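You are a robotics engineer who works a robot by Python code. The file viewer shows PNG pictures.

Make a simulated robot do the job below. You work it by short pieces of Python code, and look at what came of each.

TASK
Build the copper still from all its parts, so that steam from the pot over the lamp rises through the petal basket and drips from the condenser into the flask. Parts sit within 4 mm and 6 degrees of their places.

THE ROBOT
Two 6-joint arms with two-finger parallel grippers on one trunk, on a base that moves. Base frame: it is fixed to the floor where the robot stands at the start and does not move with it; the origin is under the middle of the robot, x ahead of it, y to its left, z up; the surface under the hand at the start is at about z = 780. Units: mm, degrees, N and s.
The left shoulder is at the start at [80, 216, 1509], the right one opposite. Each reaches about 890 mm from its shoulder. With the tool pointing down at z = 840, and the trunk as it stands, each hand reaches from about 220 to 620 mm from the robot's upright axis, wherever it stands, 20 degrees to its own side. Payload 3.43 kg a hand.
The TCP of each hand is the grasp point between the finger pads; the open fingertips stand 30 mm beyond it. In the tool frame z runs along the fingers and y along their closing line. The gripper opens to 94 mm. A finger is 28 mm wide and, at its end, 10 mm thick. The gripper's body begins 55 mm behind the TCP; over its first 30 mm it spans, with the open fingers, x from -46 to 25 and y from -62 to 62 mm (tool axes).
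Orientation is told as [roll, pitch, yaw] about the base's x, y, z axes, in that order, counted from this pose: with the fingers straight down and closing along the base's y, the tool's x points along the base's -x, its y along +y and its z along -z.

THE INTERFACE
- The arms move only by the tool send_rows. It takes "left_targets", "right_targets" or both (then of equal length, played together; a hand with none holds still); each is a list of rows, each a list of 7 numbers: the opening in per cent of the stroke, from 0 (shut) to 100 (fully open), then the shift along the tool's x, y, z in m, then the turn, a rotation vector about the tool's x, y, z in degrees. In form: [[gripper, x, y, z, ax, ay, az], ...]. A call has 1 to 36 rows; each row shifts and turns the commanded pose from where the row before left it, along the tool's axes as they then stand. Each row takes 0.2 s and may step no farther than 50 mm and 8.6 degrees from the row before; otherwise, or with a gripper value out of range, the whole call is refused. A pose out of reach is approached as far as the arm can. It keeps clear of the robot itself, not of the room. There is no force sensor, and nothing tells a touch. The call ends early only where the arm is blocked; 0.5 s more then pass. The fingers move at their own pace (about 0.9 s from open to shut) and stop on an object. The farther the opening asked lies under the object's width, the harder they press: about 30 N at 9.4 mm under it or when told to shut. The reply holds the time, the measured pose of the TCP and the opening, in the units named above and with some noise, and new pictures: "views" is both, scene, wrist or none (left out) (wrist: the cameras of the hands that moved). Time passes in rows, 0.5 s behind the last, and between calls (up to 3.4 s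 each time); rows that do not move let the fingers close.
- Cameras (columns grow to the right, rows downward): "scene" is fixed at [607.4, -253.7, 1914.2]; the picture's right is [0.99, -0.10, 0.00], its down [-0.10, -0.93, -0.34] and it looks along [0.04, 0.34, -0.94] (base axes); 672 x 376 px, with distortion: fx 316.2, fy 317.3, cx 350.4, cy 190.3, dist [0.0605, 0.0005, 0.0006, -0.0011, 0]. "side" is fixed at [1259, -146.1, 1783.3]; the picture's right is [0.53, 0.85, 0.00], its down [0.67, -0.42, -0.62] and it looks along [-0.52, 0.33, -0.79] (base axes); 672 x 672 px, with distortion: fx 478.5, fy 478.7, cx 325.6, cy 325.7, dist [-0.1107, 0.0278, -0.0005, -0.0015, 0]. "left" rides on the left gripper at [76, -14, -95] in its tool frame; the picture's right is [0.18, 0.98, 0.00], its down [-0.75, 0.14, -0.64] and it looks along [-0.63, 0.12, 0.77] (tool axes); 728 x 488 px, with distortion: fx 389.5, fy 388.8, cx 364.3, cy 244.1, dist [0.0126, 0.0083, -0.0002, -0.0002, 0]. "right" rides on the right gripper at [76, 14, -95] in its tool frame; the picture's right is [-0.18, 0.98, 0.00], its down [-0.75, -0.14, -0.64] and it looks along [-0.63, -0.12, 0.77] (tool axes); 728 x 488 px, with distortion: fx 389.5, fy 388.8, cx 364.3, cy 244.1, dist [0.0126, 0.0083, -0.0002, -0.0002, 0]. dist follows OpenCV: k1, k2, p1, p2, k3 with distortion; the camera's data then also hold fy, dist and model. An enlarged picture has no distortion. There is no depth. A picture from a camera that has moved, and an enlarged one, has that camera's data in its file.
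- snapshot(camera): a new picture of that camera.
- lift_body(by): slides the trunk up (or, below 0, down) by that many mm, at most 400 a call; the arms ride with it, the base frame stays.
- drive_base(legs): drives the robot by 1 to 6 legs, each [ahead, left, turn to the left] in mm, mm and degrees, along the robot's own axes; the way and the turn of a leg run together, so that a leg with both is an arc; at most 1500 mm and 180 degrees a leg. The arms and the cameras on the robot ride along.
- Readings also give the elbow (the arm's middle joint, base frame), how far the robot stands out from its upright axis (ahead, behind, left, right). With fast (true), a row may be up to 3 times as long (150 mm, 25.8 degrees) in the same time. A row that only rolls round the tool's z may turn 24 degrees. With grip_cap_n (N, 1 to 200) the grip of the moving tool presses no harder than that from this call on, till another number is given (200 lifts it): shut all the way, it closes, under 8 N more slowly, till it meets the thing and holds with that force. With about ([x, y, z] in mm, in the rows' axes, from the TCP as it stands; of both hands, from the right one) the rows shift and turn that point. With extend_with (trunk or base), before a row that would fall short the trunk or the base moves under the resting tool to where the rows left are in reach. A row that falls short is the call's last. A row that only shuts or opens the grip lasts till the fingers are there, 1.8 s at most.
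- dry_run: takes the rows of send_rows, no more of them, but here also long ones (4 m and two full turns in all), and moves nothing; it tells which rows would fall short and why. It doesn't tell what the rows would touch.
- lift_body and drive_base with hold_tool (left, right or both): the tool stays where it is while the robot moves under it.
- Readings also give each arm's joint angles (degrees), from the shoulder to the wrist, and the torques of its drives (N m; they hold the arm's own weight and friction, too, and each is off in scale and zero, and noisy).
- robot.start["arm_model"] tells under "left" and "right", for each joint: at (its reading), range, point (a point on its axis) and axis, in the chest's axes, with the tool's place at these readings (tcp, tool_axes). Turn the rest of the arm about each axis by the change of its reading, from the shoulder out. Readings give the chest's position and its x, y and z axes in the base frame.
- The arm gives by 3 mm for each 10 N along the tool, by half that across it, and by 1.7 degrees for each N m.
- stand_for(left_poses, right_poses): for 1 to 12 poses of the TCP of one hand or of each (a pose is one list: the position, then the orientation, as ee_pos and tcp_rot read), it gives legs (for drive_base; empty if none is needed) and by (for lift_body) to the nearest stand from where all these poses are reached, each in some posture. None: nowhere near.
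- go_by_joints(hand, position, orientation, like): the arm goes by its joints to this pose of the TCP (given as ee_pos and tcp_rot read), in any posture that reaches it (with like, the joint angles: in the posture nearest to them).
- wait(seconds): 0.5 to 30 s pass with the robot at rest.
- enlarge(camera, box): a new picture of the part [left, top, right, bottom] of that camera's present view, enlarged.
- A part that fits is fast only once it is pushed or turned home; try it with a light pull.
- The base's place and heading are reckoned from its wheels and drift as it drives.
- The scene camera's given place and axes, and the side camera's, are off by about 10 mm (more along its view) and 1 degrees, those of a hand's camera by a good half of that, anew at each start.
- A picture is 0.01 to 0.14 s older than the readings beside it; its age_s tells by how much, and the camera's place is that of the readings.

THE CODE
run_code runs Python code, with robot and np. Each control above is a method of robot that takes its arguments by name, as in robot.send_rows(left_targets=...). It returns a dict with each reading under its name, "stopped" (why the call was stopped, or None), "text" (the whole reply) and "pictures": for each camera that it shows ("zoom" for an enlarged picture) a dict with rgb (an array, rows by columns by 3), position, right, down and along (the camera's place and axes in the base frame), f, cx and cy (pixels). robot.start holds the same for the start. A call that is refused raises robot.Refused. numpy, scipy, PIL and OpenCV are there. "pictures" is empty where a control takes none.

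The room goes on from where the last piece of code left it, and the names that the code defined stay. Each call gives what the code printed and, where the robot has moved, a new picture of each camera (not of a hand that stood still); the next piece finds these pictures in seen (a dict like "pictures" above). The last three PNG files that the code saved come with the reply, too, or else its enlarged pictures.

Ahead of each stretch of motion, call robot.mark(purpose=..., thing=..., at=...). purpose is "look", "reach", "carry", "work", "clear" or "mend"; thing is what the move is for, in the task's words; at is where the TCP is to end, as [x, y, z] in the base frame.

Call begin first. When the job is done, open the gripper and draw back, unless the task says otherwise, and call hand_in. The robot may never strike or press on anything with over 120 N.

Request:
begin()

```text
The code runs in /workdir/runs/start0.
t: 0.0
left_ee_pos: [436.6, 454.9, 1055.2]
left_tcp_rot: [0.0, 0.1, 0.0]
left_opening: 94.1
left_joint angles: [34.1, 14.2, 0.0, 99.3, 0.0, -113.5, -34.1]
left_joint torques: [-0.79, 16.13, 0.73, 8.65, -0.04, 0.19, -0.06]
left_elbow: [183.5, 286.3, 1167.0]
right_ee_pos: [459.1, -36.1, 1008.1]
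right_tcp_rot: [0.0, -0.1, 0.0]
right_opening: 93.9
right_joint angles: [-25.3, 10.8, 0.0, 95.5, 0.0, -106.3, 25.3]
right_joint torques: [-0.45, 11.38, 0.27, 5.3, 0.02, -0.08, 0.03]
right_elbow: [172.5, -173.8, 1160.7]
trunk travel left (down, up): [-840.0, 0.0]
robot x, y, heading: [-1.3, -3.0, 0.2]
stands out: [510.0, 332.0, 519.0, 309.0]
chest position: [-0.6, 0.2, 1507.3]
chest axes: [[1.0, 0.0, -0.0002], [0.0, 1.0, -0.0001], [0.0002, 0.0001, 1.0]]
at 0 s; pictures: scene, right, left, side
```

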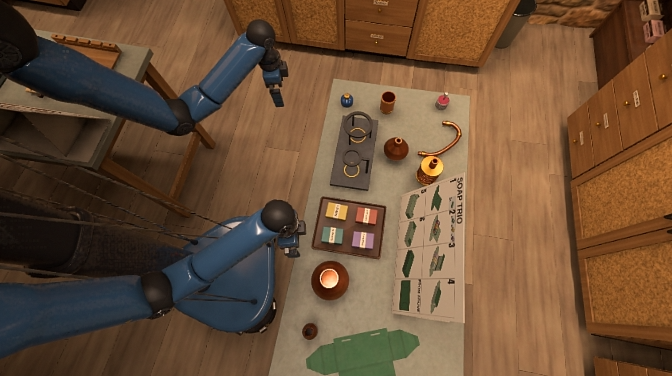

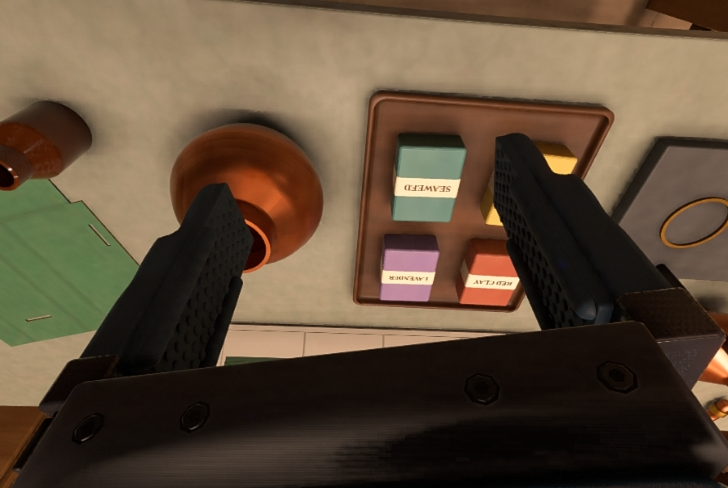

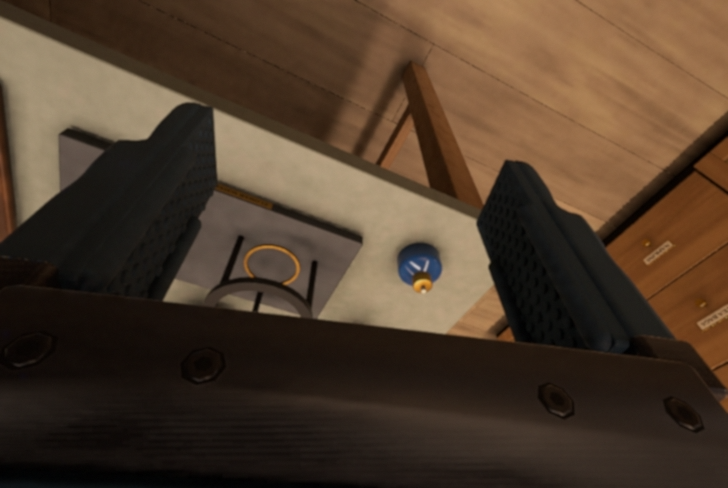

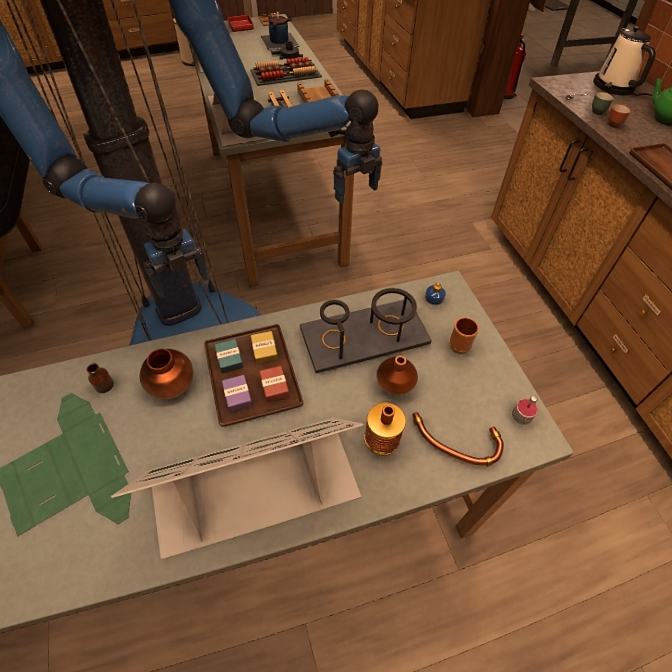

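```python
from PIL import Image
import cv2, json
print(robot.start.keys())
print(robot.start['arm_model'])
for k,v in robot.start['pictures'].items():
    print(k, {a:b for a,b in v.items() if a!='rgb'})
def zoom(cam, box, name):
    r=robot.enlarge(camera=cam, box=box)
    p=r['pictures']['zoom']
    Image.fromarray(p['rgb']).save(name+'.png')
    print(name,p['rgb'].shape,{a:b for a,b in p.items() if a!='rgb'})
    return p
Z={}
Z['s1']=zoom('side',[290,260,550,490],'s1')
Z['c1']=zoom('scene',[320,75,480,200],'c1')
Z['s2']=zoom('side',[60,320,220,430],'s2')
```

```text
dict_keys(['stopped', 'text', 't', 'left_ee_pos', 'left_tcp_rot', 'left_opening', 'left_joint angles', 'left_joint torques', 'left_elbow', 'right_ee_pos', 'right_tcp_rot', 'right_opening', 'right_joint angles', 'right_joint torques', 'right_elbow', 'trunk travel left (down, up)', 'robot x, y, heading', 'stands out', 'chest position', 'chest axes', 'pictures', 'arm_model'])
{'left': {'at': [34.07, 14.18, 0.0, 99.33, 0.0, -113.51, -34.07], 'range': [[-107.0, 107.0], [-66.0, 124.0], [0.0, 0.0], [2.0, 147.0], [-164.0, 164.0], [-115.0, 115.0], [-172.0, 172.0]], 'point': [[79.7, 215.5, 102.1], [79.7, 215.5, 0.2], [101.8, 230.4, -105.2], [183.1, 285.4, -342.1], [272.5, 345.8, -335.4], [436.5, 456.7, -249.3], [436.5, 456.8, -319.3]], 'axis': [[-0.0002, -0.0001, 1.0], [0.5601, -0.8284, 0.0], [0.0, 0.0, 0.0], [0.5601, -0.8284, 0.0], [-0.7596, -0.5136, -0.3991], [0.5602, -0.8284, 0.0], [-0.0001, -0.0001, 1.0]], 'slides': [False, False, False, False, False, False, False], 'tcp': [436.5, 456.8, -454.3], 'tool_axes': [[-1.0, 0.0, -0.0001], [0.0, 1.0, 0.0001], [0.0001, 0.0001, -1.0]]}, 'right': {'at': [-25.32, 10.82, 0.0, 95.48, 0.0, -106.3, 25.32], 'range': [[-107.0, 107.0], [-66.0, 124.0], [0.0, 0.0], [2.0, 147.0],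 [-164.0, 164.0], [-115.0, 115.0], [-172.0, 172.0]], 'point': [[79.7, -215.8, 102.1], [79.7, -215.8, 0.2], [98.2, -207.0, -106.6], [174.2, -171.1, -348.8], [271.7, -124.9, -355.8], [459.1, -36.3, -295.1], [459.1, -36.3, -365.1]], 'axis': [[0.0002, 0.0001, -1.0], [0.4276, -0.904, 0.0], [0.0, 0.0, 0.0], [0.4276, -0.904, 0.0], [0.8676, 0.4104, 0.2809], [0.4276, -0.904, 0.0001], [0.0002, 0.0, -1.0]], 'slides': [False, False, False, False, False, False, False], 'tcp': [459.1, -36.3, -500.1], 'tool_axes': [[-1.0, 0.0001, -0.0002], [0.0001, 1.0, 0.0], [0.0002, 0.0, -1.0]]}}
scene {'position': array([ 607.4, -253.7, 1914.2]), 'right': array([ 0.9945, -0.1049,  0.    ]), 'down': array([-0.0985, -0.9341, -0.3433]), 'along': array([ 0.036 ,  0.3414, -0.9392]), 'f': 316.2, 'cx': 350.4, 'cy': 190.3, 'fy': 317.3, 'dist': array([ 0.0605,  0.0005,  0.0006, -0.0011,  0.    ]), 'model': 'radial', 'age_s': 0.086}
right {'position': array([ 383.3,  -21.6, 1103.3]), 'right': array([ 1.837e-01,  9.830e-01, -6.000e-04]), 'down': array([ 0.7541, -0.1405,  0.6416]), 'along': array([ 0.6306, -0.1183, -0.7671]), 'f': 389.5, 'cx': 364.3, 'cy': 244.1, 'fy': 388.8, 'dist': array([ 0.0126,  0.0083, -0.0002, -0.0002,  0.    ]), 'model': 'radial', 'age_s': 0.051}
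left {'position': array([ 359.2,  442.4, 1148.8]), 'right': array([-0.1833,  0.983 , -0.0012]), 'down': array([0.7534, 0.1413, 0.6423]), 'along': array([ 0.6315,  0.1168, -0.7665]), 'f': 389.5, 'cx': 364.3, 'cy': 244.1, 'fy': 388.8, 'dist': array([ 0.0126,  0.0083, -0.0002, -0.0002,  0.    ]), 'model': 'radial', 'age_s': 0.04}
side {'position': array([1259. , -146.1, 1783.3]), 'right': array([0.5284, 0.849 , 0.    ]), 'down': array([ 0.6688, -0.4162, -0.616 ]), 'along': array([-0.523 ,  0.3255, -0.7877]), 'f': 478.5, 'cx': 325.6, 'cy': 325.7, 'fy': 478.7, 'dist': array([-0.1107,  0.0278, -0.0005, -0.0015,  0.    ]), 'model': 'radial', 'age_s': 0.103}
s1 (672, 672, 3) {'position': array([1259. , -146.1, 1783.3]), 'right': array([0.5284, 0.849 , 0.    ]), 'down': array([ 0.6688, -0.4162, -0.616 ]), 'along': array([-0.523 ,  0.3255, -0.7877]), 'f': 1192.4, 'cx': 89.6, 'cy': 207.0, 'age_s': 0.103}
c1 (378, 672, 3) {'position': array([ 607.4, -253.7, 1914.2]), 'right': array([ 0.9945, -0.1049,  0.    ]), 'down': array([-0.0985, -0.9341, -0.3433]), 'along': array([ 0.036 ,  0.3414, -0.9392]), 'f': 965.4, 'cx': 186.1, 'cy': 348.0, 'age_s': 0.086}
s2 (672, 672, 3) {'position': array([1259. , -146.1, 1783.3]), 'right': array([0.5284, 0.849 , 0.    ]), 'down': array([ 0.6688, -0.4162, -0.616 ]), 'along': array([-0.523 ,  0.3255, -0.7877]), 'f': 1898.2, 'cx': 1092.6, 'cy': 132.4, 'age_s': 0.103}
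at 0 s; pictures: s1.png, c1.png, s2.png
```

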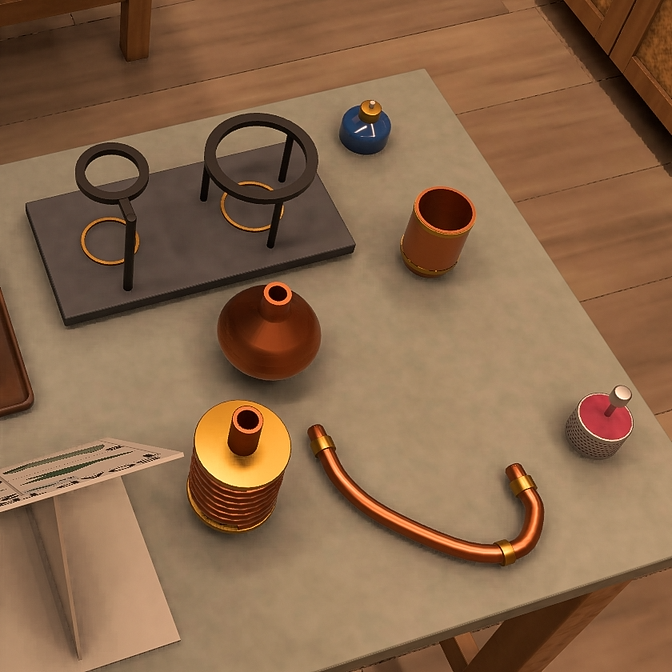

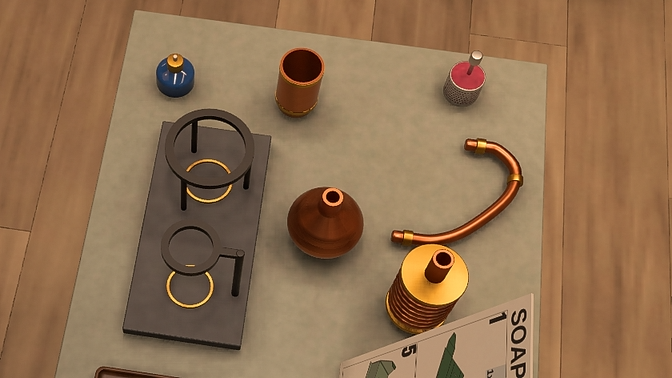

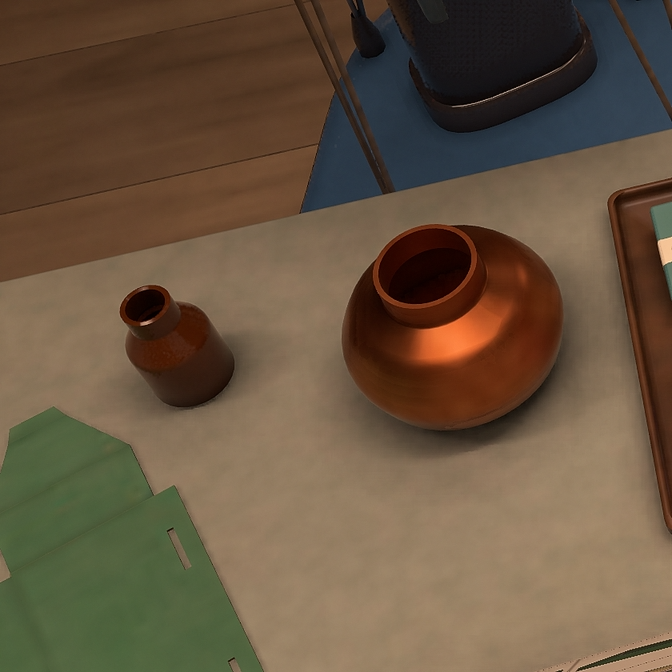

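```python
Z['s3']=zoom('side',[295,275,435,385],'s3')
Z['s4']=zoom('side',[410,270,510,370],'s4')
Z['s5']=zoom('side',[345,350,455,460],'s5')
```

```text
s3 (672, 672, 3) {'position': array([1259. , -146.1, 1783.3]), 'right': array([0.5284, 0.849 , 0.    ]), 'down': array([ 0.6688, -0.4162, -0.616 ]), 'along': array([-0.523 ,  0.3255, -0.7877]), 'f': 2281.6, 'cx': 145.8, 'cy': 315.0, 'age_s': 0.103}
s4 (672, 672, 3) {'position': array([1259. , -146.1, 1783.3]), 'right': array([0.5284, 0.849 , 0.    ]), 'down': array([ 0.6688, -0.4162, -0.616 ]), 'along': array([-0.523 ,  0.3255, -0.7877]), 'f': 3111.3, 'cx': -551.1, 'cy': 373.7, 'age_s': 0.103}
s5 (672, 672, 3) {'position': array([1259. , -146.1, 1783.3]), 'right': array([0.5284, 0.849 , 0.    ]), 'down': array([ 0.6688, -0.4162, -0.616 ]), 'along': array([-0.523 ,  0.3255, -0.7877]), 'f': 2859.1, 'cx': -116.3, 'cy': -145.1, 'age_s': 0.103}
at 0 s; pictures: s3.png, s4.png, s5.png
```

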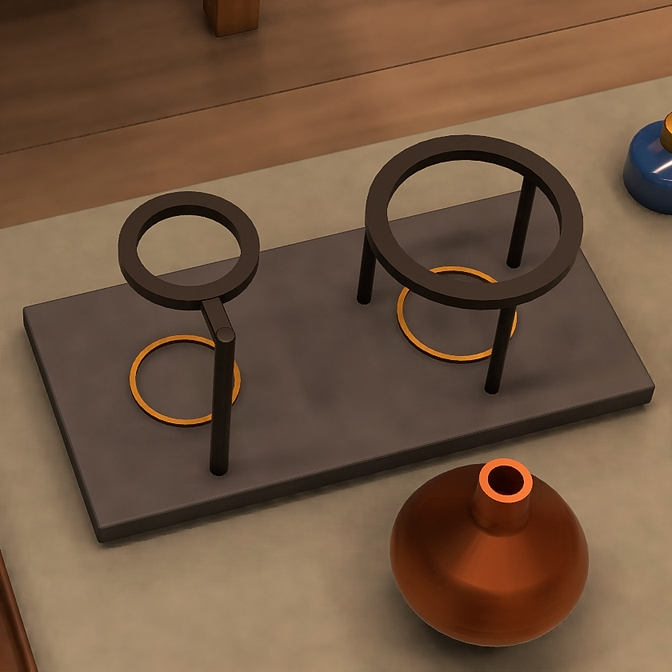

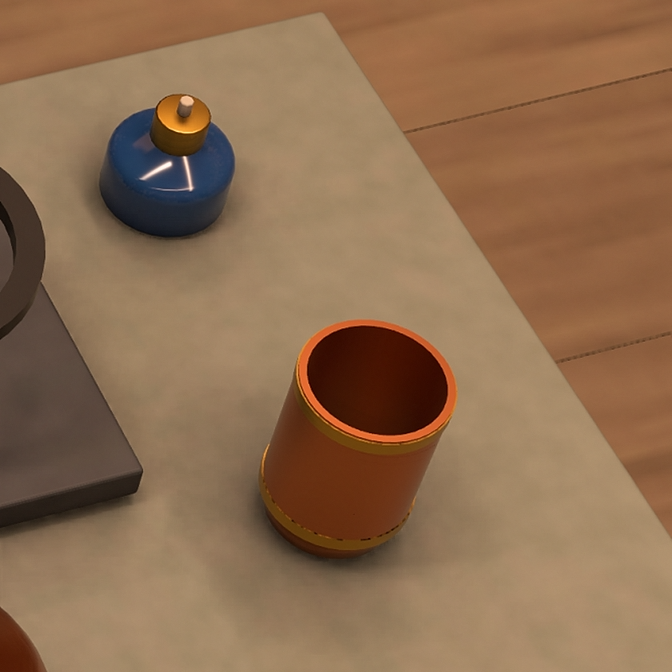

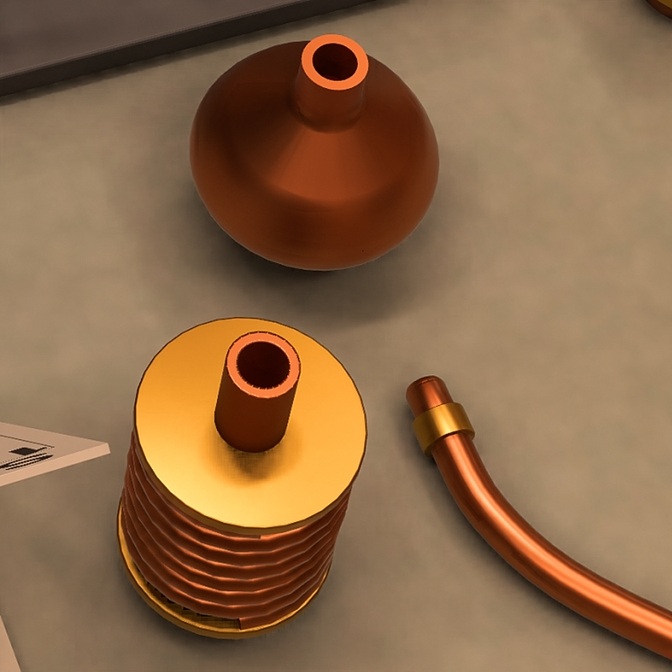

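```python
Z['s6']=zoom('side',[405,370,555,480],'s6')
Z['c2']=zoom('scene',[325,85,425,195],'c2')
Z['c3']=zoom('scene',[380,85,480,195],'c3')
```

```text
s6 (672, 672, 3) {'position': array([1259. , -146.1, 1783.3]), 'right': array([0.5284, 0.849 , 0.    ]), 'down': array([ 0.6688, -0.4162, -0.616 ]), 'along': array([-0.523 ,  0.3255, -0.7877]), 'f': 2022.6, 'cx': -337.5, 'cy': -97.2, 'age_s': 0.103}
c2 (378, 672, 3) {'position': array([ 607.4, -253.7, 1914.2]), 'right': array([ 0.9945, -0.1049,  0.    ]), 'down': array([-0.0985, -0.9341, -0.3433]), 'along': array([ 0.036 ,  0.3414, -0.9392]), 'f': 1095.4, 'cx': 251.0, 'cy': 361.3, 'age_s': 0.086}
c3 (378, 672, 3) {'position': array([ 607.4, -253.7, 1914.2]), 'right': array([ 0.9945, -0.1049,  0.    ]), 'down': array([-0.0985, -0.9341, -0.3433]), 'along': array([ 0.036 ,  0.3414, -0.9392]), 'f': 1095.4, 'cx': 62.3, 'cy': 361.3, 'age_s': 0.086}
at 0 s; pictures: s6.png, c2.png, c3.png
```

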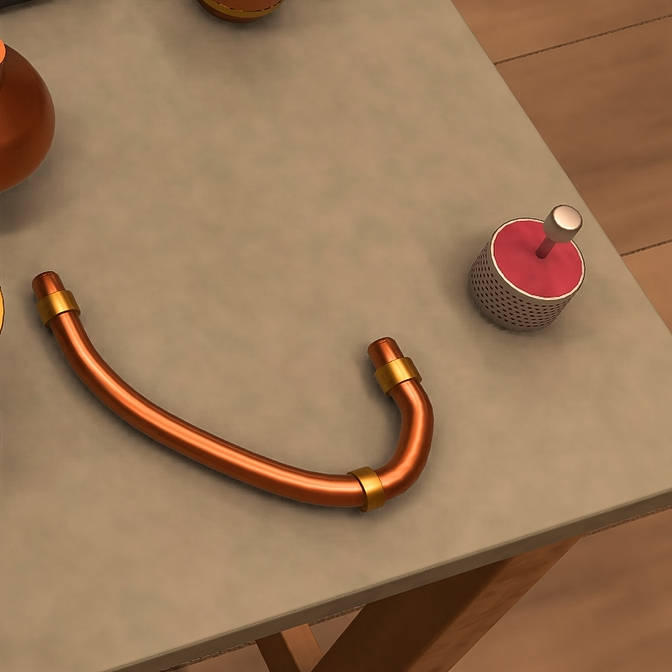

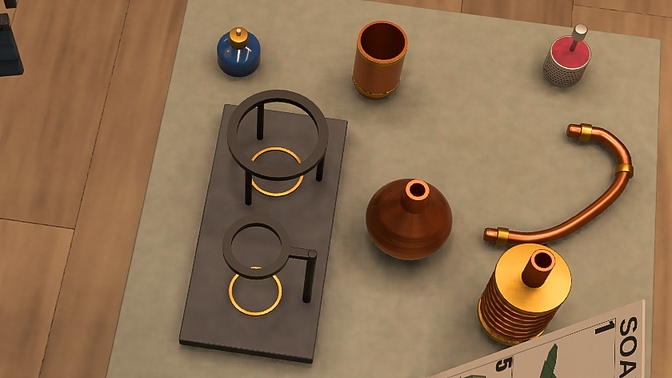

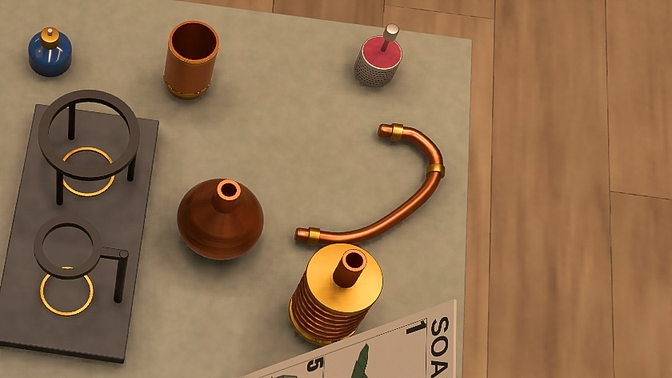

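```python
Z['c4']=zoom('scene',[315,85,425,147],'c4')
Z['c5']=zoom('scene',[315,133,425,195],'c5')
Z['c6']=zoom('scene',[385,85,495,147],'c6')
```

```text
c4 (378, 672, 3) {'position': array([ 607.4, -253.7, 1914.2]), 'right': array([ 0.9945, -0.1049,  0.    ]), 'down': array([-0.0985, -0.9341, -0.3433]), 'along': array([ 0.036 ,  0.3414, -0.9392]), 'f': 1938.2, 'cx': 216.3, 'cy': 640.2, 'age_s': 0.086}
c5 (378, 672, 3) {'position': array([ 607.4, -253.7, 1914.2]), 'right': array([ 0.9945, -0.1049,  0.    ]), 'down': array([-0.0985, -0.9341, -0.3433]), 'along': array([ 0.036 ,  0.3414, -0.9392]), 'f': 1934.6, 'cx': 216.5, 'cy': 348.9, 'age_s': 0.086}
c6 (378, 672, 3) {'position': array([ 607.4, -253.7, 1914.2]), 'right': array([ 0.9945, -0.1049,  0.    ]), 'down': array([-0.0985, -0.9341, -0.3433]), 'along': array([ 0.036 ,  0.3414, -0.9392]), 'f': 1939.5, 'cx': -208.1, 'cy': 639.3, 'age_s': 0.086}
at 0 s; pictures: c4.png, c5.png, c6.png
```

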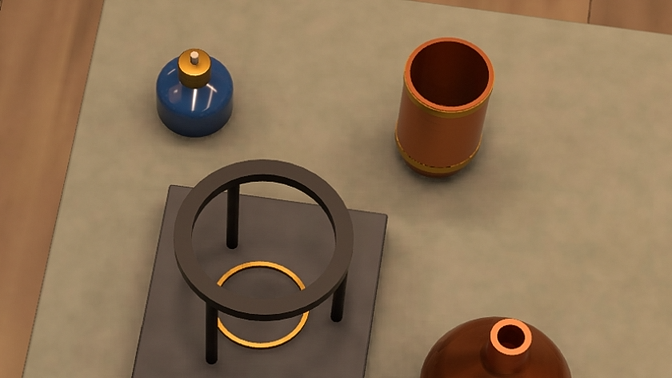

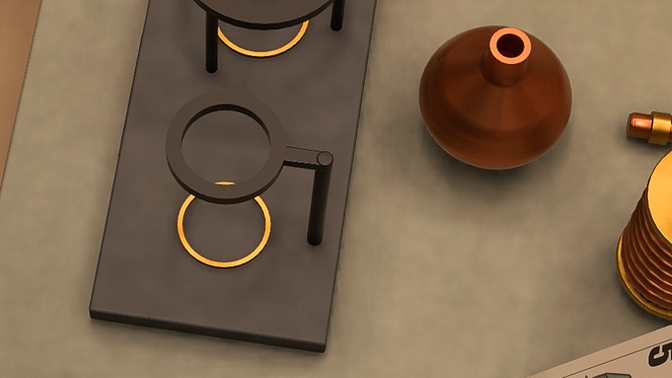

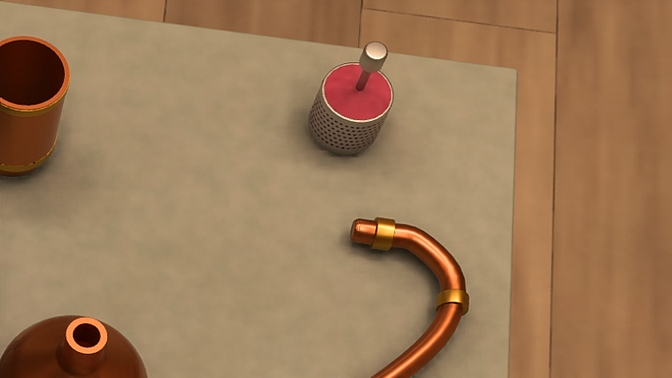

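```python
Z['c7']=zoom('scene',[375,130,485,192],'c7')
Z['c8']=zoom('scene',[270,255,410,345],'c8')
Z['l1']=zoom('left',[170,170,470,340],'l1')
```

```text
c7 (378, 672, 3) {'position': array([ 607.4, -253.7, 1914.2]), 'right': array([ 0.9945, -0.1049,  0.    ]), 'down': array([-0.0985, -0.9341, -0.3433]), 'along': array([ 0.036 ,  0.3414, -0.9392]), 'f': 1937.0, 'cx': -147.9, 'cy': 367.3, 'age_s': 0.086}
c8 (378, 672, 3) {'position': array([ 607.4, -253.7, 1914.2]), 'right': array([ 0.9945, -0.1049,  0.    ]), 'down': array([-0.0985, -0.9341, -0.3433]), 'along': array([ 0.036 ,  0.3414, -0.9392]), 'f': 1358.4, 'cx': 379.9, 'cy': -275.1, 'age_s': 0.086}
l1 (485, 728, 3) {'position': array([ 359.2,  442.4, 1148.8]), 'right': array([-0.1833,  0.983 , -0.0012]), 'down': array([0.7534, 0.1413, 0.6423]), 'along': array([ 0.6315,  0.1168, -0.7665]), 'f': 947.9, 'cx': 470.9, 'cy': 216.1, 'age_s': 0.04}
at 0 s; pictures: c7.png, c8.png, l1.png
```

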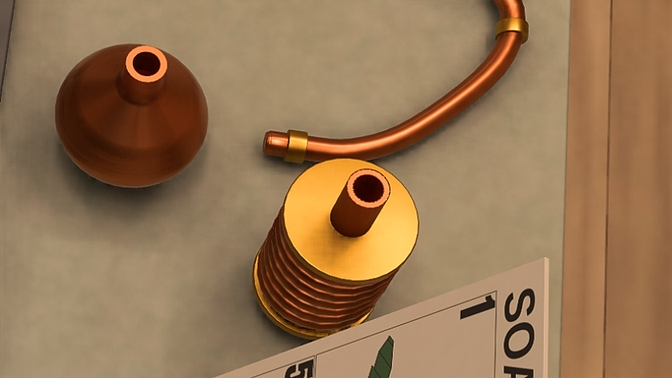

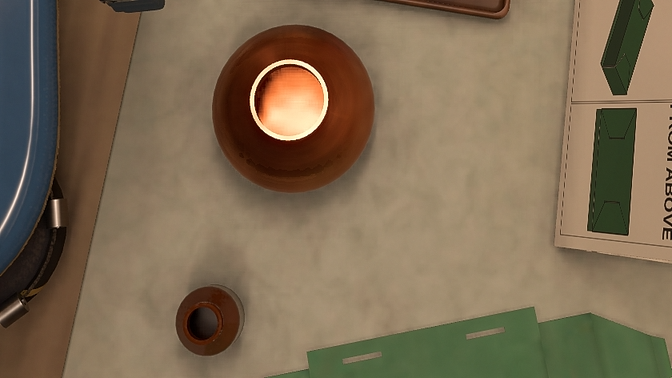

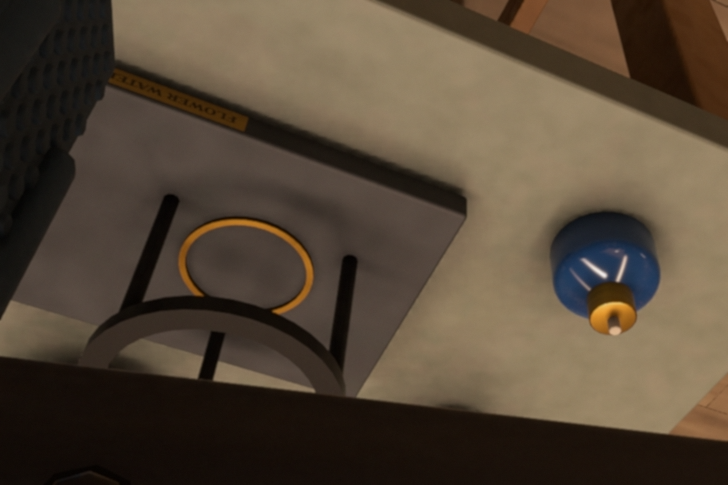

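```python
from scipy.optimize import least_squares
from scipy.spatial.transform import Rotation as Rot
np.set_printoptions(precision=1, suppress=True, linewidth=160)
def camR(p):
    R=np.array([p['right'],p['down'],p['along']],float)
    u,s,vt=np.linalg.svd(R); return u@vt
def proj(p,X):
    X=np.atleast_2d(np.array(X,float)); c=(X-p['position'])@camR(p).T
    x=c[:,0]/c[:,2]; y=c[:,1]/c[:,2]
    if 'dist' in p:
        k1,k2,p1,p2,k3=p['dist']; r2=x*x+y*y; k=1+k1*r2+k2*r2*r2+k3*r2**3
        x,y=x*k+2*p1*x*y+p2*(r2+2*x*x), y*k+p1*(r2+2*y*y)+2*p2*x*y
    return np.stack([p['f']*x+p['cx'],p.get('fy',p['f'])*y+p['cy']],1)
def ray(p,uv):
    uv=np.array(uv,float)
    if 'dist' in p:
        K=np.array([[p['f'],0,p['cx']],[0,p.get('fy',p['f']),p['cy']],[0,0,1]])
        x,y=cv2.undistortPoints(uv.reshape(1,1,2),K,np.array(p['dist'],float)).ravel()
    else:
        x=(uv[0]-p['cx'])/p['f']; y=(uv[1]-p['cy'])/p['f']
    d=camR(p).T@np.array([x,y,1]); return d/np.linalg.norm(d)
def onz(p,uv,z):
    d=ray(p,uv); o=np.array(p['position'],float); return o+d*(z-o[2])/d[2]
def tri(obs):
    A=np.zeros((3,3)); b=np.zeros(3)
    for p,uv in obs:
        d=ray(p,uv); M=np.eye(3)-np.outer(d,d); A+=M; b+=M@p['position']
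    X=np.linalg.solve(A,b)
    e=[np.linalg.norm(np.cross(X-p['position'],ray(p,uv))) for p,uv in obs]
    return X,np.array(e)
P0=robot.start['pictures']
pts={
 'wick':[('s4',(186,101)),('c4',(194,54)),('l1',(615,331))],
 'coltop':[('s4',(376.5,381)),('c4',(449,74))],
 'headtop':[('s5',(335,62)),('c5',(510,45))],
 'condtop':[('s5',(264,364)),('c7',(368,188))],
 'conddisc':[('s5',(251,425)),('c7',(351,219))],
 'knob':[('s6',(566,218)),('c6',(376,51))],
 'basketrim':[('s6',(537,258)),('c6',(358,91))],
 'bigring':[('s3',(474,216)),('c4',(264,236))],
 'smallring':[('s3',(189,246)),('c5',(226,143))],
 'lampring':[('s3',(457,313)),('c4',(261,304)),('l1',(246,268))],
 'flaskring':[('s3',(185,380)),('c5',(224,225))],
 'post':[('s3',(225,334)),('c5',(324,158))],
 'pottop':[('s2',(425,266)),('c8',(289,99))],
 'flasktop':[('s2',(146,305)),('c8',(203,323))],
 'tablecorner':[('s4',(323,13)),('c1',(136,11))],
 'pl_FL':[('s3',(654,386)),('c4',(387,214))],
 'pl_FR':[('s3',(98,529)),('c5',(326,343))],
 'pl_NR':[('s3',(24,307)),('c5',(90,310))],
 'pl_NL':[('c4',(169,185)),('l1',(466,213))],
 'pipeA':[('s6',(381,343)),('c6',(355,231))],
 'pipeB':[('s6',(44,277)),('c7',(268,143))],
 'pipeM':[('s6',(368,488)),('c6',(453,300))],
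 'sheet':[('s5',(109,446)),('c7',(547,258))],
}
for k,o in pts.items():
    X,e=tri([(Z[a],uv) for a,uv in o]); print(k,X,e)
```

```text
wick [675.5 568.7 835.5] [10.2 12.5  2.6]
coltop [839.  511.3 866.5] [11. 11.]
headtop [842.1 303.1 891.1] [9.8 9.8]
condtop [944.  189.7 931.3] [9.4 9.4]
conddisc [944.6 189.5 889. ] [9.1 9.1]
knob [1070.   506.   863.8] [11.1 11.1]
basketrim [1069.9  505.9  820.9] [11.1 11.1]
bigring [703.5 388.5 889.8] [10.4 10.4]
smallring [663.9 241.2 920.5] [9.1 9.1]
lampring [701.2 391.3 802.4] [11.4 10.6  1.9]
flaskring [662.8 240.4 808.6] [10. 10.]
post [718.4 226.4 920. ] [9.4 9.4]
pottop [ 549.3 -156.   890.2] [7.4 7.4]
flasktop [ 475.4 -300.2  871.2] [7.4 7.4]
tablecorner [634.  689.8 785.6] [12.9 12.9]
pl_FL [795.1 450.  803.9] [10.8 10.8]
pl_FR [716.5 155.2 806.2] [8.8 8.8]
pl_NR [574.7 192.8 807.7] [10.2 10.2]
pl_NL [655.2 492.2 783.5] [3.9 3.9]
pipeA [1056.5  416.5  793.1] [11.9 11.9]
pipeB [932.8 289.3 795.9] [11. 11.]
pipeM [1110.7  357.6  790.3] [10.3 10.3]
sheet [ 984.1   91.9 1045.9] [8.5 8.5]
at 0 s; pictures: none, as the robot has not moved
```

```python
Z['sL']=zoom('side',[305,110,415,220],'sL')
Z['sR']=zoom('side',[120,200,230,310],'sR')
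Z['cL']=zoom('scene',[220,50,330,112],'cL')
```

```text
sL (672, 672, 3) {'position': array([1259. , -146.1, 1783.3]), 'right': array([0.5, 0.8, 0. ]), 'down': array([ 0.7, -0.4, -0.6]), 'along': array([-0.5,  0.3, -0.8]), 'f': 2794.4, 'cx': 128.4, 'cy': 1292.3, 'age_s': 0.103}
sR (672, 672, 3) {'position': array([1259. , -146.1, 1783.3]), 'right': array([0.5, 0.8, 0. ]), 'down': array([ 0.7, -0.4, -0.6]), 'along': array([-0.5,  0.3, -0.8]), 'f': 2796.6, 'cx': 1232.5, 'cy': 758.6, 'age_s': 0.103}
cL (378, 672, 3) {'position': array([ 607.4, -253.7, 1914.2]), 'right': array([ 1. , -0.1,  0. ]), 'down': array([-0.1, -0.9, -0.3]), 'along': array([ 0. ,  0.3, -0.9]), 'f': 1947.0, 'cx': 793.3, 'cy': 851.3, 'age_s': 0.086}
at 0 s; pictures: sL.png, sR.png, cL.png
```

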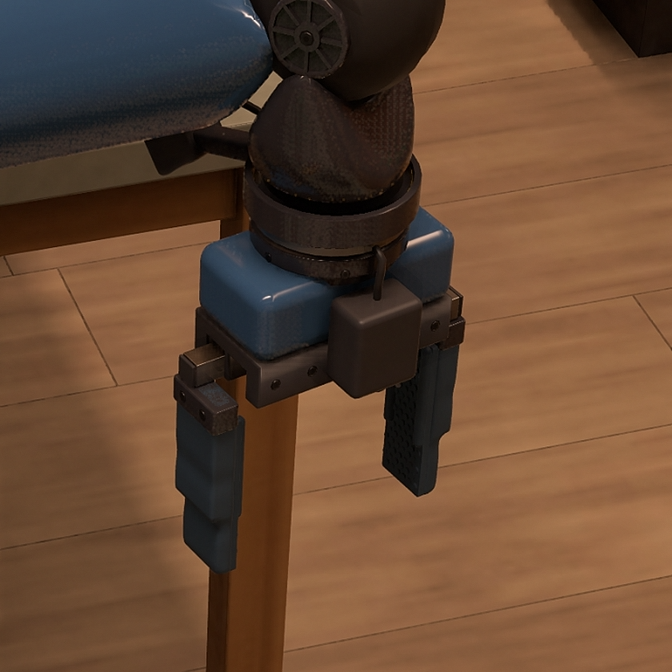

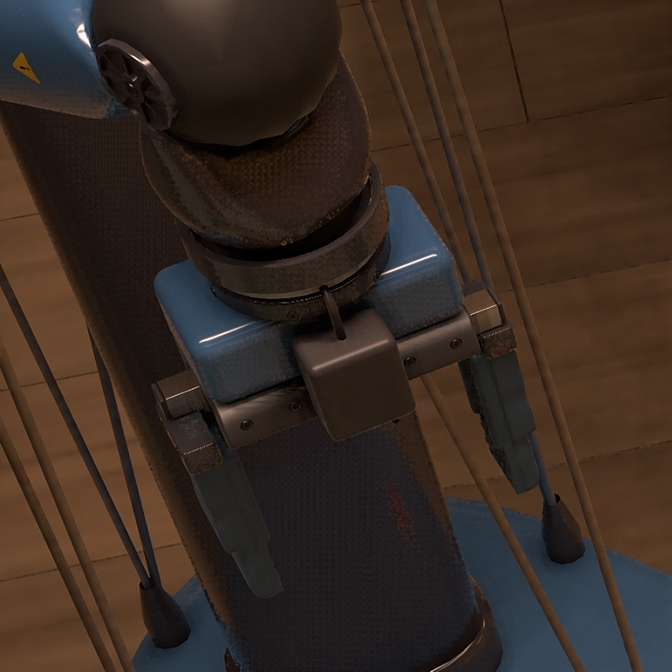

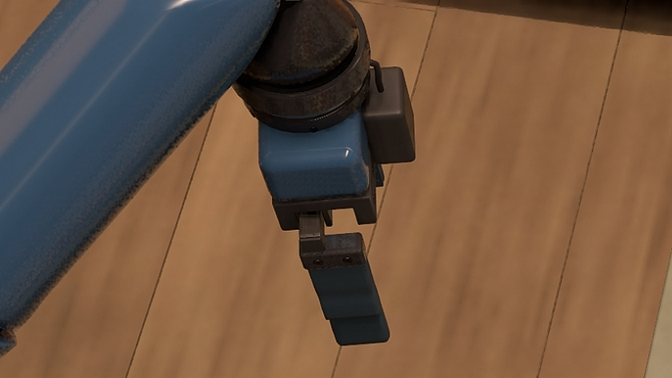

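```python
Z['cR']=zoom('scene',[275,195,390,262],'cR')
Z['sT']=zoom('side',[195,315,310,430],'sT')
Z['r1']=zoom('right',[340,70,728,330],'r1')
```

```text
cR (378, 672, 3) {'position': array([ 607.4, -253.7, 1914.2]), 'right': array([ 1. , -0.1,  0. ]), 'down': array([-0.1, -0.9, -0.3]), 'along': array([ 0. ,  0.3, -0.9]), 'f': 1796.0, 'cx': 436.6, 'cy': -26.7, 'age_s': 0.086}
sT (672, 672, 3) {'position': array([1259. , -146.1, 1783.3]), 'right': array([0.5, 0.8, 0. ]), 'down': array([ 0.7, -0.4, -0.6]), 'along': array([-0.5,  0.3, -0.8]), 'f': 2758.7, 'cx': 762.0, 'cy': 62.4, 'age_s': 0.103}
r1 (485, 728, 3) {'position': array([ 383.3,  -21.6, 1103.3]), 'right': array([ 0.2,  1. , -0. ]), 'down': array([ 0.8, -0.1,  0.6]), 'along': array([ 0.6, -0.1, -0.8]), 'f': 727.6, 'cx': 52.4, 'cy': 324.6, 'age_s': 0.051}
at 0 s; pictures: cR.png, sT.png, r1.png
```

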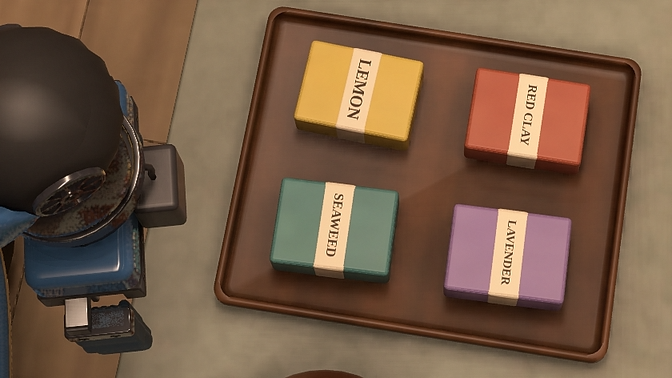

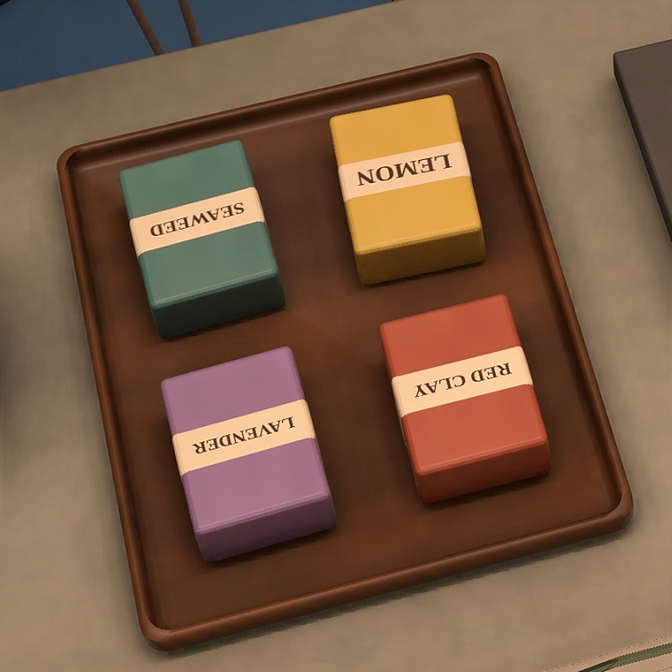

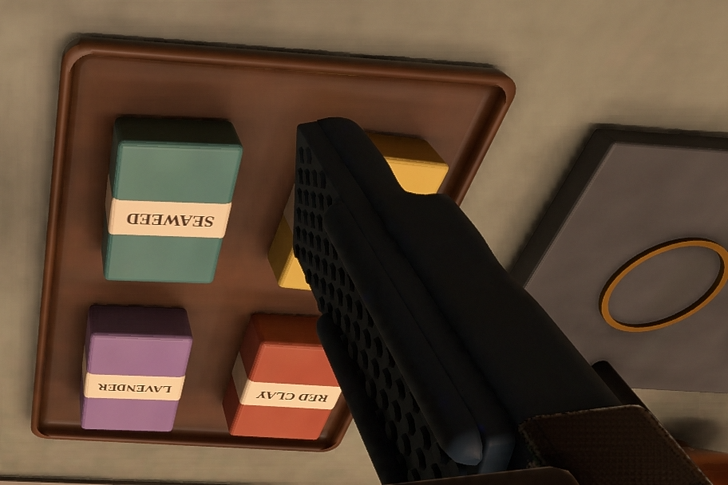

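```python
Z['r2']=zoom('right',[0,80,340,310],'r2')
Z['l2']=zoom('left',[0,80,300,280],'l2')
Z['l3']=zoom('left',[380,140,680,340],'l3')
```

```text
r2 (485, 728, 3) {'position': array([ 383.3,  -21.6, 1103.3]), 'right': array([ 0.2,  1. , -0. ]), 'down': array([ 0.8, -0.1,  0.6]), 'along': array([ 0.6, -0.1, -0.8]), 'f': 822.4, 'cx': 767.4, 'cy': 345.9, 'age_s': 0.051}
l2 (485, 728, 3) {'position': array([ 359.2,  442.4, 1148.8]), 'right': array([-0.2,  1. , -0. ]), 'down': array([0.8, 0.1, 0.6]), 'along': array([ 0.6,  0.1, -0.8]), 'f': 946.4, 'cx': 876.8, 'cy': 397.9, 'age_s': 0.04}
l3 (485, 728, 3) {'position': array([ 359.2,  442.4, 1148.8]), 'right': array([-0.2,  1. , -0. ]), 'down': array([0.8, 0.1, 0.6]), 'along': array([ 0.6,  0.1, -0.8]), 'f': 944.5, 'cx': -33.6, 'cy': 252.5, 'age_s': 0.04}
at 0 s; pictures: r2.png, l2.png, l3.png
```

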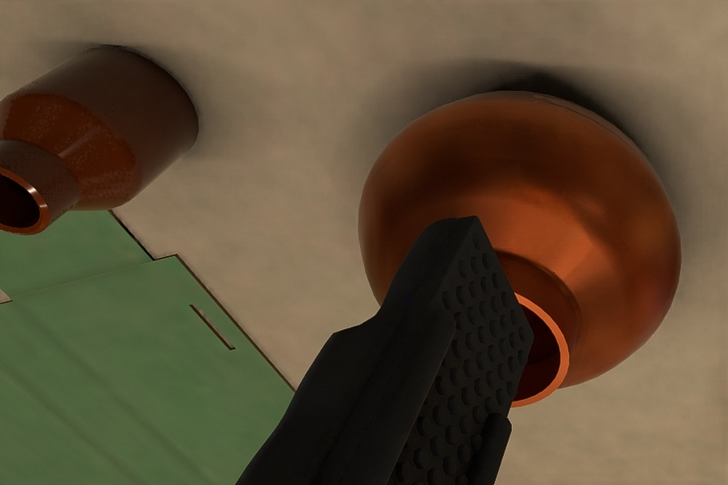

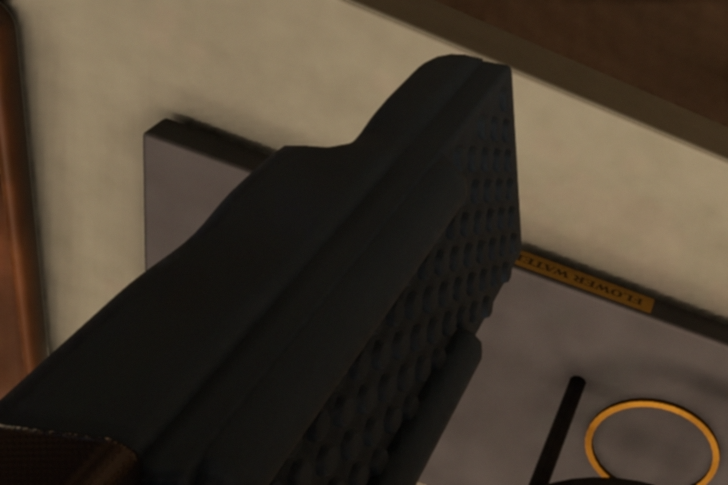

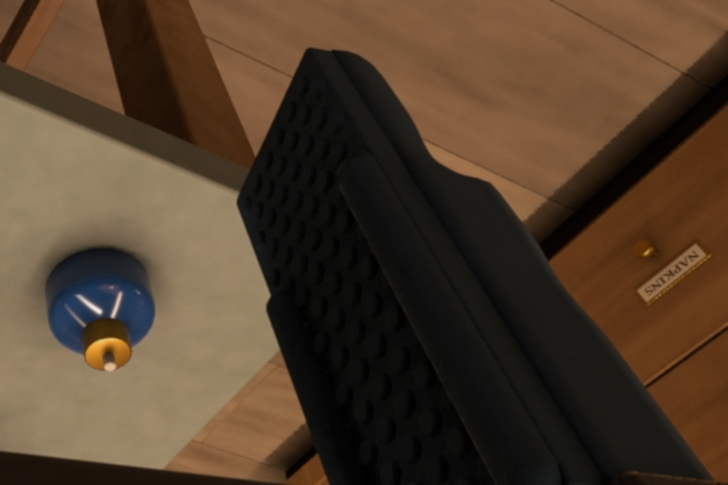

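```python
np.set_printoptions(precision=2, suppress=True, linewidth=170)
R0=np.diag([-1.,1,-1])
def toolR(rpy): return Rot.from_euler('xyz',rpy,degrees=True).as_matrix()@R0
def rpy_of(R): return Rot.from_matrix(R@R0.T).as_euler('xyz',degrees=True)
CAMN={'s':'side','c':'scene','l':'left','r':'right'}
for k in Z: Z[k]['cam']=CAMN[k[0]]
for k in P0: Z[k+'0']=dict(P0[k],cam=k)
S0=robot.start
TL=(np.array(S0['left_ee_pos']),toolR(S0['left_tcp_rot'])); TR=(np.array(S0['right_ee_pos']),toolR(S0['right_tcp_rot']))
def tw(T,p): return T[0]+T[1]@np.array(p,float)
for nm,T,ks in (('L',TL,['l2','l3','sL','cL']),('R',TR,['r2','r1','sR','cR'])):
    for k in ks:
        print(k,[ (sx,sy,proj(Z[k],tw(T,[sx*13,sy*47,30]))[0].round()) for sx in (1,-1) for sy in (-1,1)])
for k in ['sL','sR','cL','cR']:
    im=(np.clip((Z[k]['rgb']/255.)**0.55,0,1)*255).astype(np.uint8)
    Z[k]['br']=im
a=cv2.resize(Z['sL']['br'][330:600,150:490],None,fx=3,fy=3,interpolation=cv2.INTER_CUBIC); Image.fromarray(a).save('a.png')
a=cv2.resize(Z['sR']['br'][330:620,150:570],None,fx=2.5,fy=2.5,interpolation=cv2.INTER_CUBIC); Image.fromarray(a).save('b.png')
a=np.hstack([cv2.resize(Z['cL']['br'][180:360,260:420],None,fx=3,fy=3,interpolation=cv2.INTER_CUBIC),cv2.resize(Z['cR']['br'][198:378,20:180],None,fx=3,fy=3,interpolation=cv2.INTER_CUBIC)]); Image.fromarray(a).save('c.png')
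```

```text
l2 [(1, -1, array([548., 140.])), (1, 1, array([1188.,  248.])), (-1, -1, array([555., 294.])), (-1, 1, array([1128.,  380.]))]
l3 [(1, -1, array([-361.,   -5.])), (1, 1, array([277., 103.])), (-1, -1, array([-355.,  149.])), (-1, 1, array([217., 235.]))]
sL [(1, -1, array([195., 551.])), (1, 1, array([372., 481.])), (-1, -1, array([228., 583.])), (-1, 1, array([406., 512.]))]
cL [(1, -1, array([327., 307.])), (1, 1, array([324., 166.])), (-1, -1, array([376., 303.])), (-1, 1, array([370., 162.]))]
r2 [(1, -1, array([486., 206.])), (1, 1, array([1039.,  112.])), (-1, -1, array([540., 322.])), (-1, 1, array([1036.,  247.]))]
r1 [(1, -1, array([-196.,  201.])), (1, 1, array([293., 118.])), (-1, -1, array([-149.,  303.])), (-1, 1, array([290., 237.]))]
sR [(1, -1, array([259., 567.])), (1, 1, array([487., 474.])), (-1, -1, array([282., 611.])), (-1, 1, array([512., 515.]))]
cR [(1, -1, array([ 93., 316.])), (1, 1, array([ 86., 141.])), (-1, -1, array([143., 311.])), (-1, 1, array([135., 136.]))]
at 0 s; pictures: a.png, b.png, c.png
```

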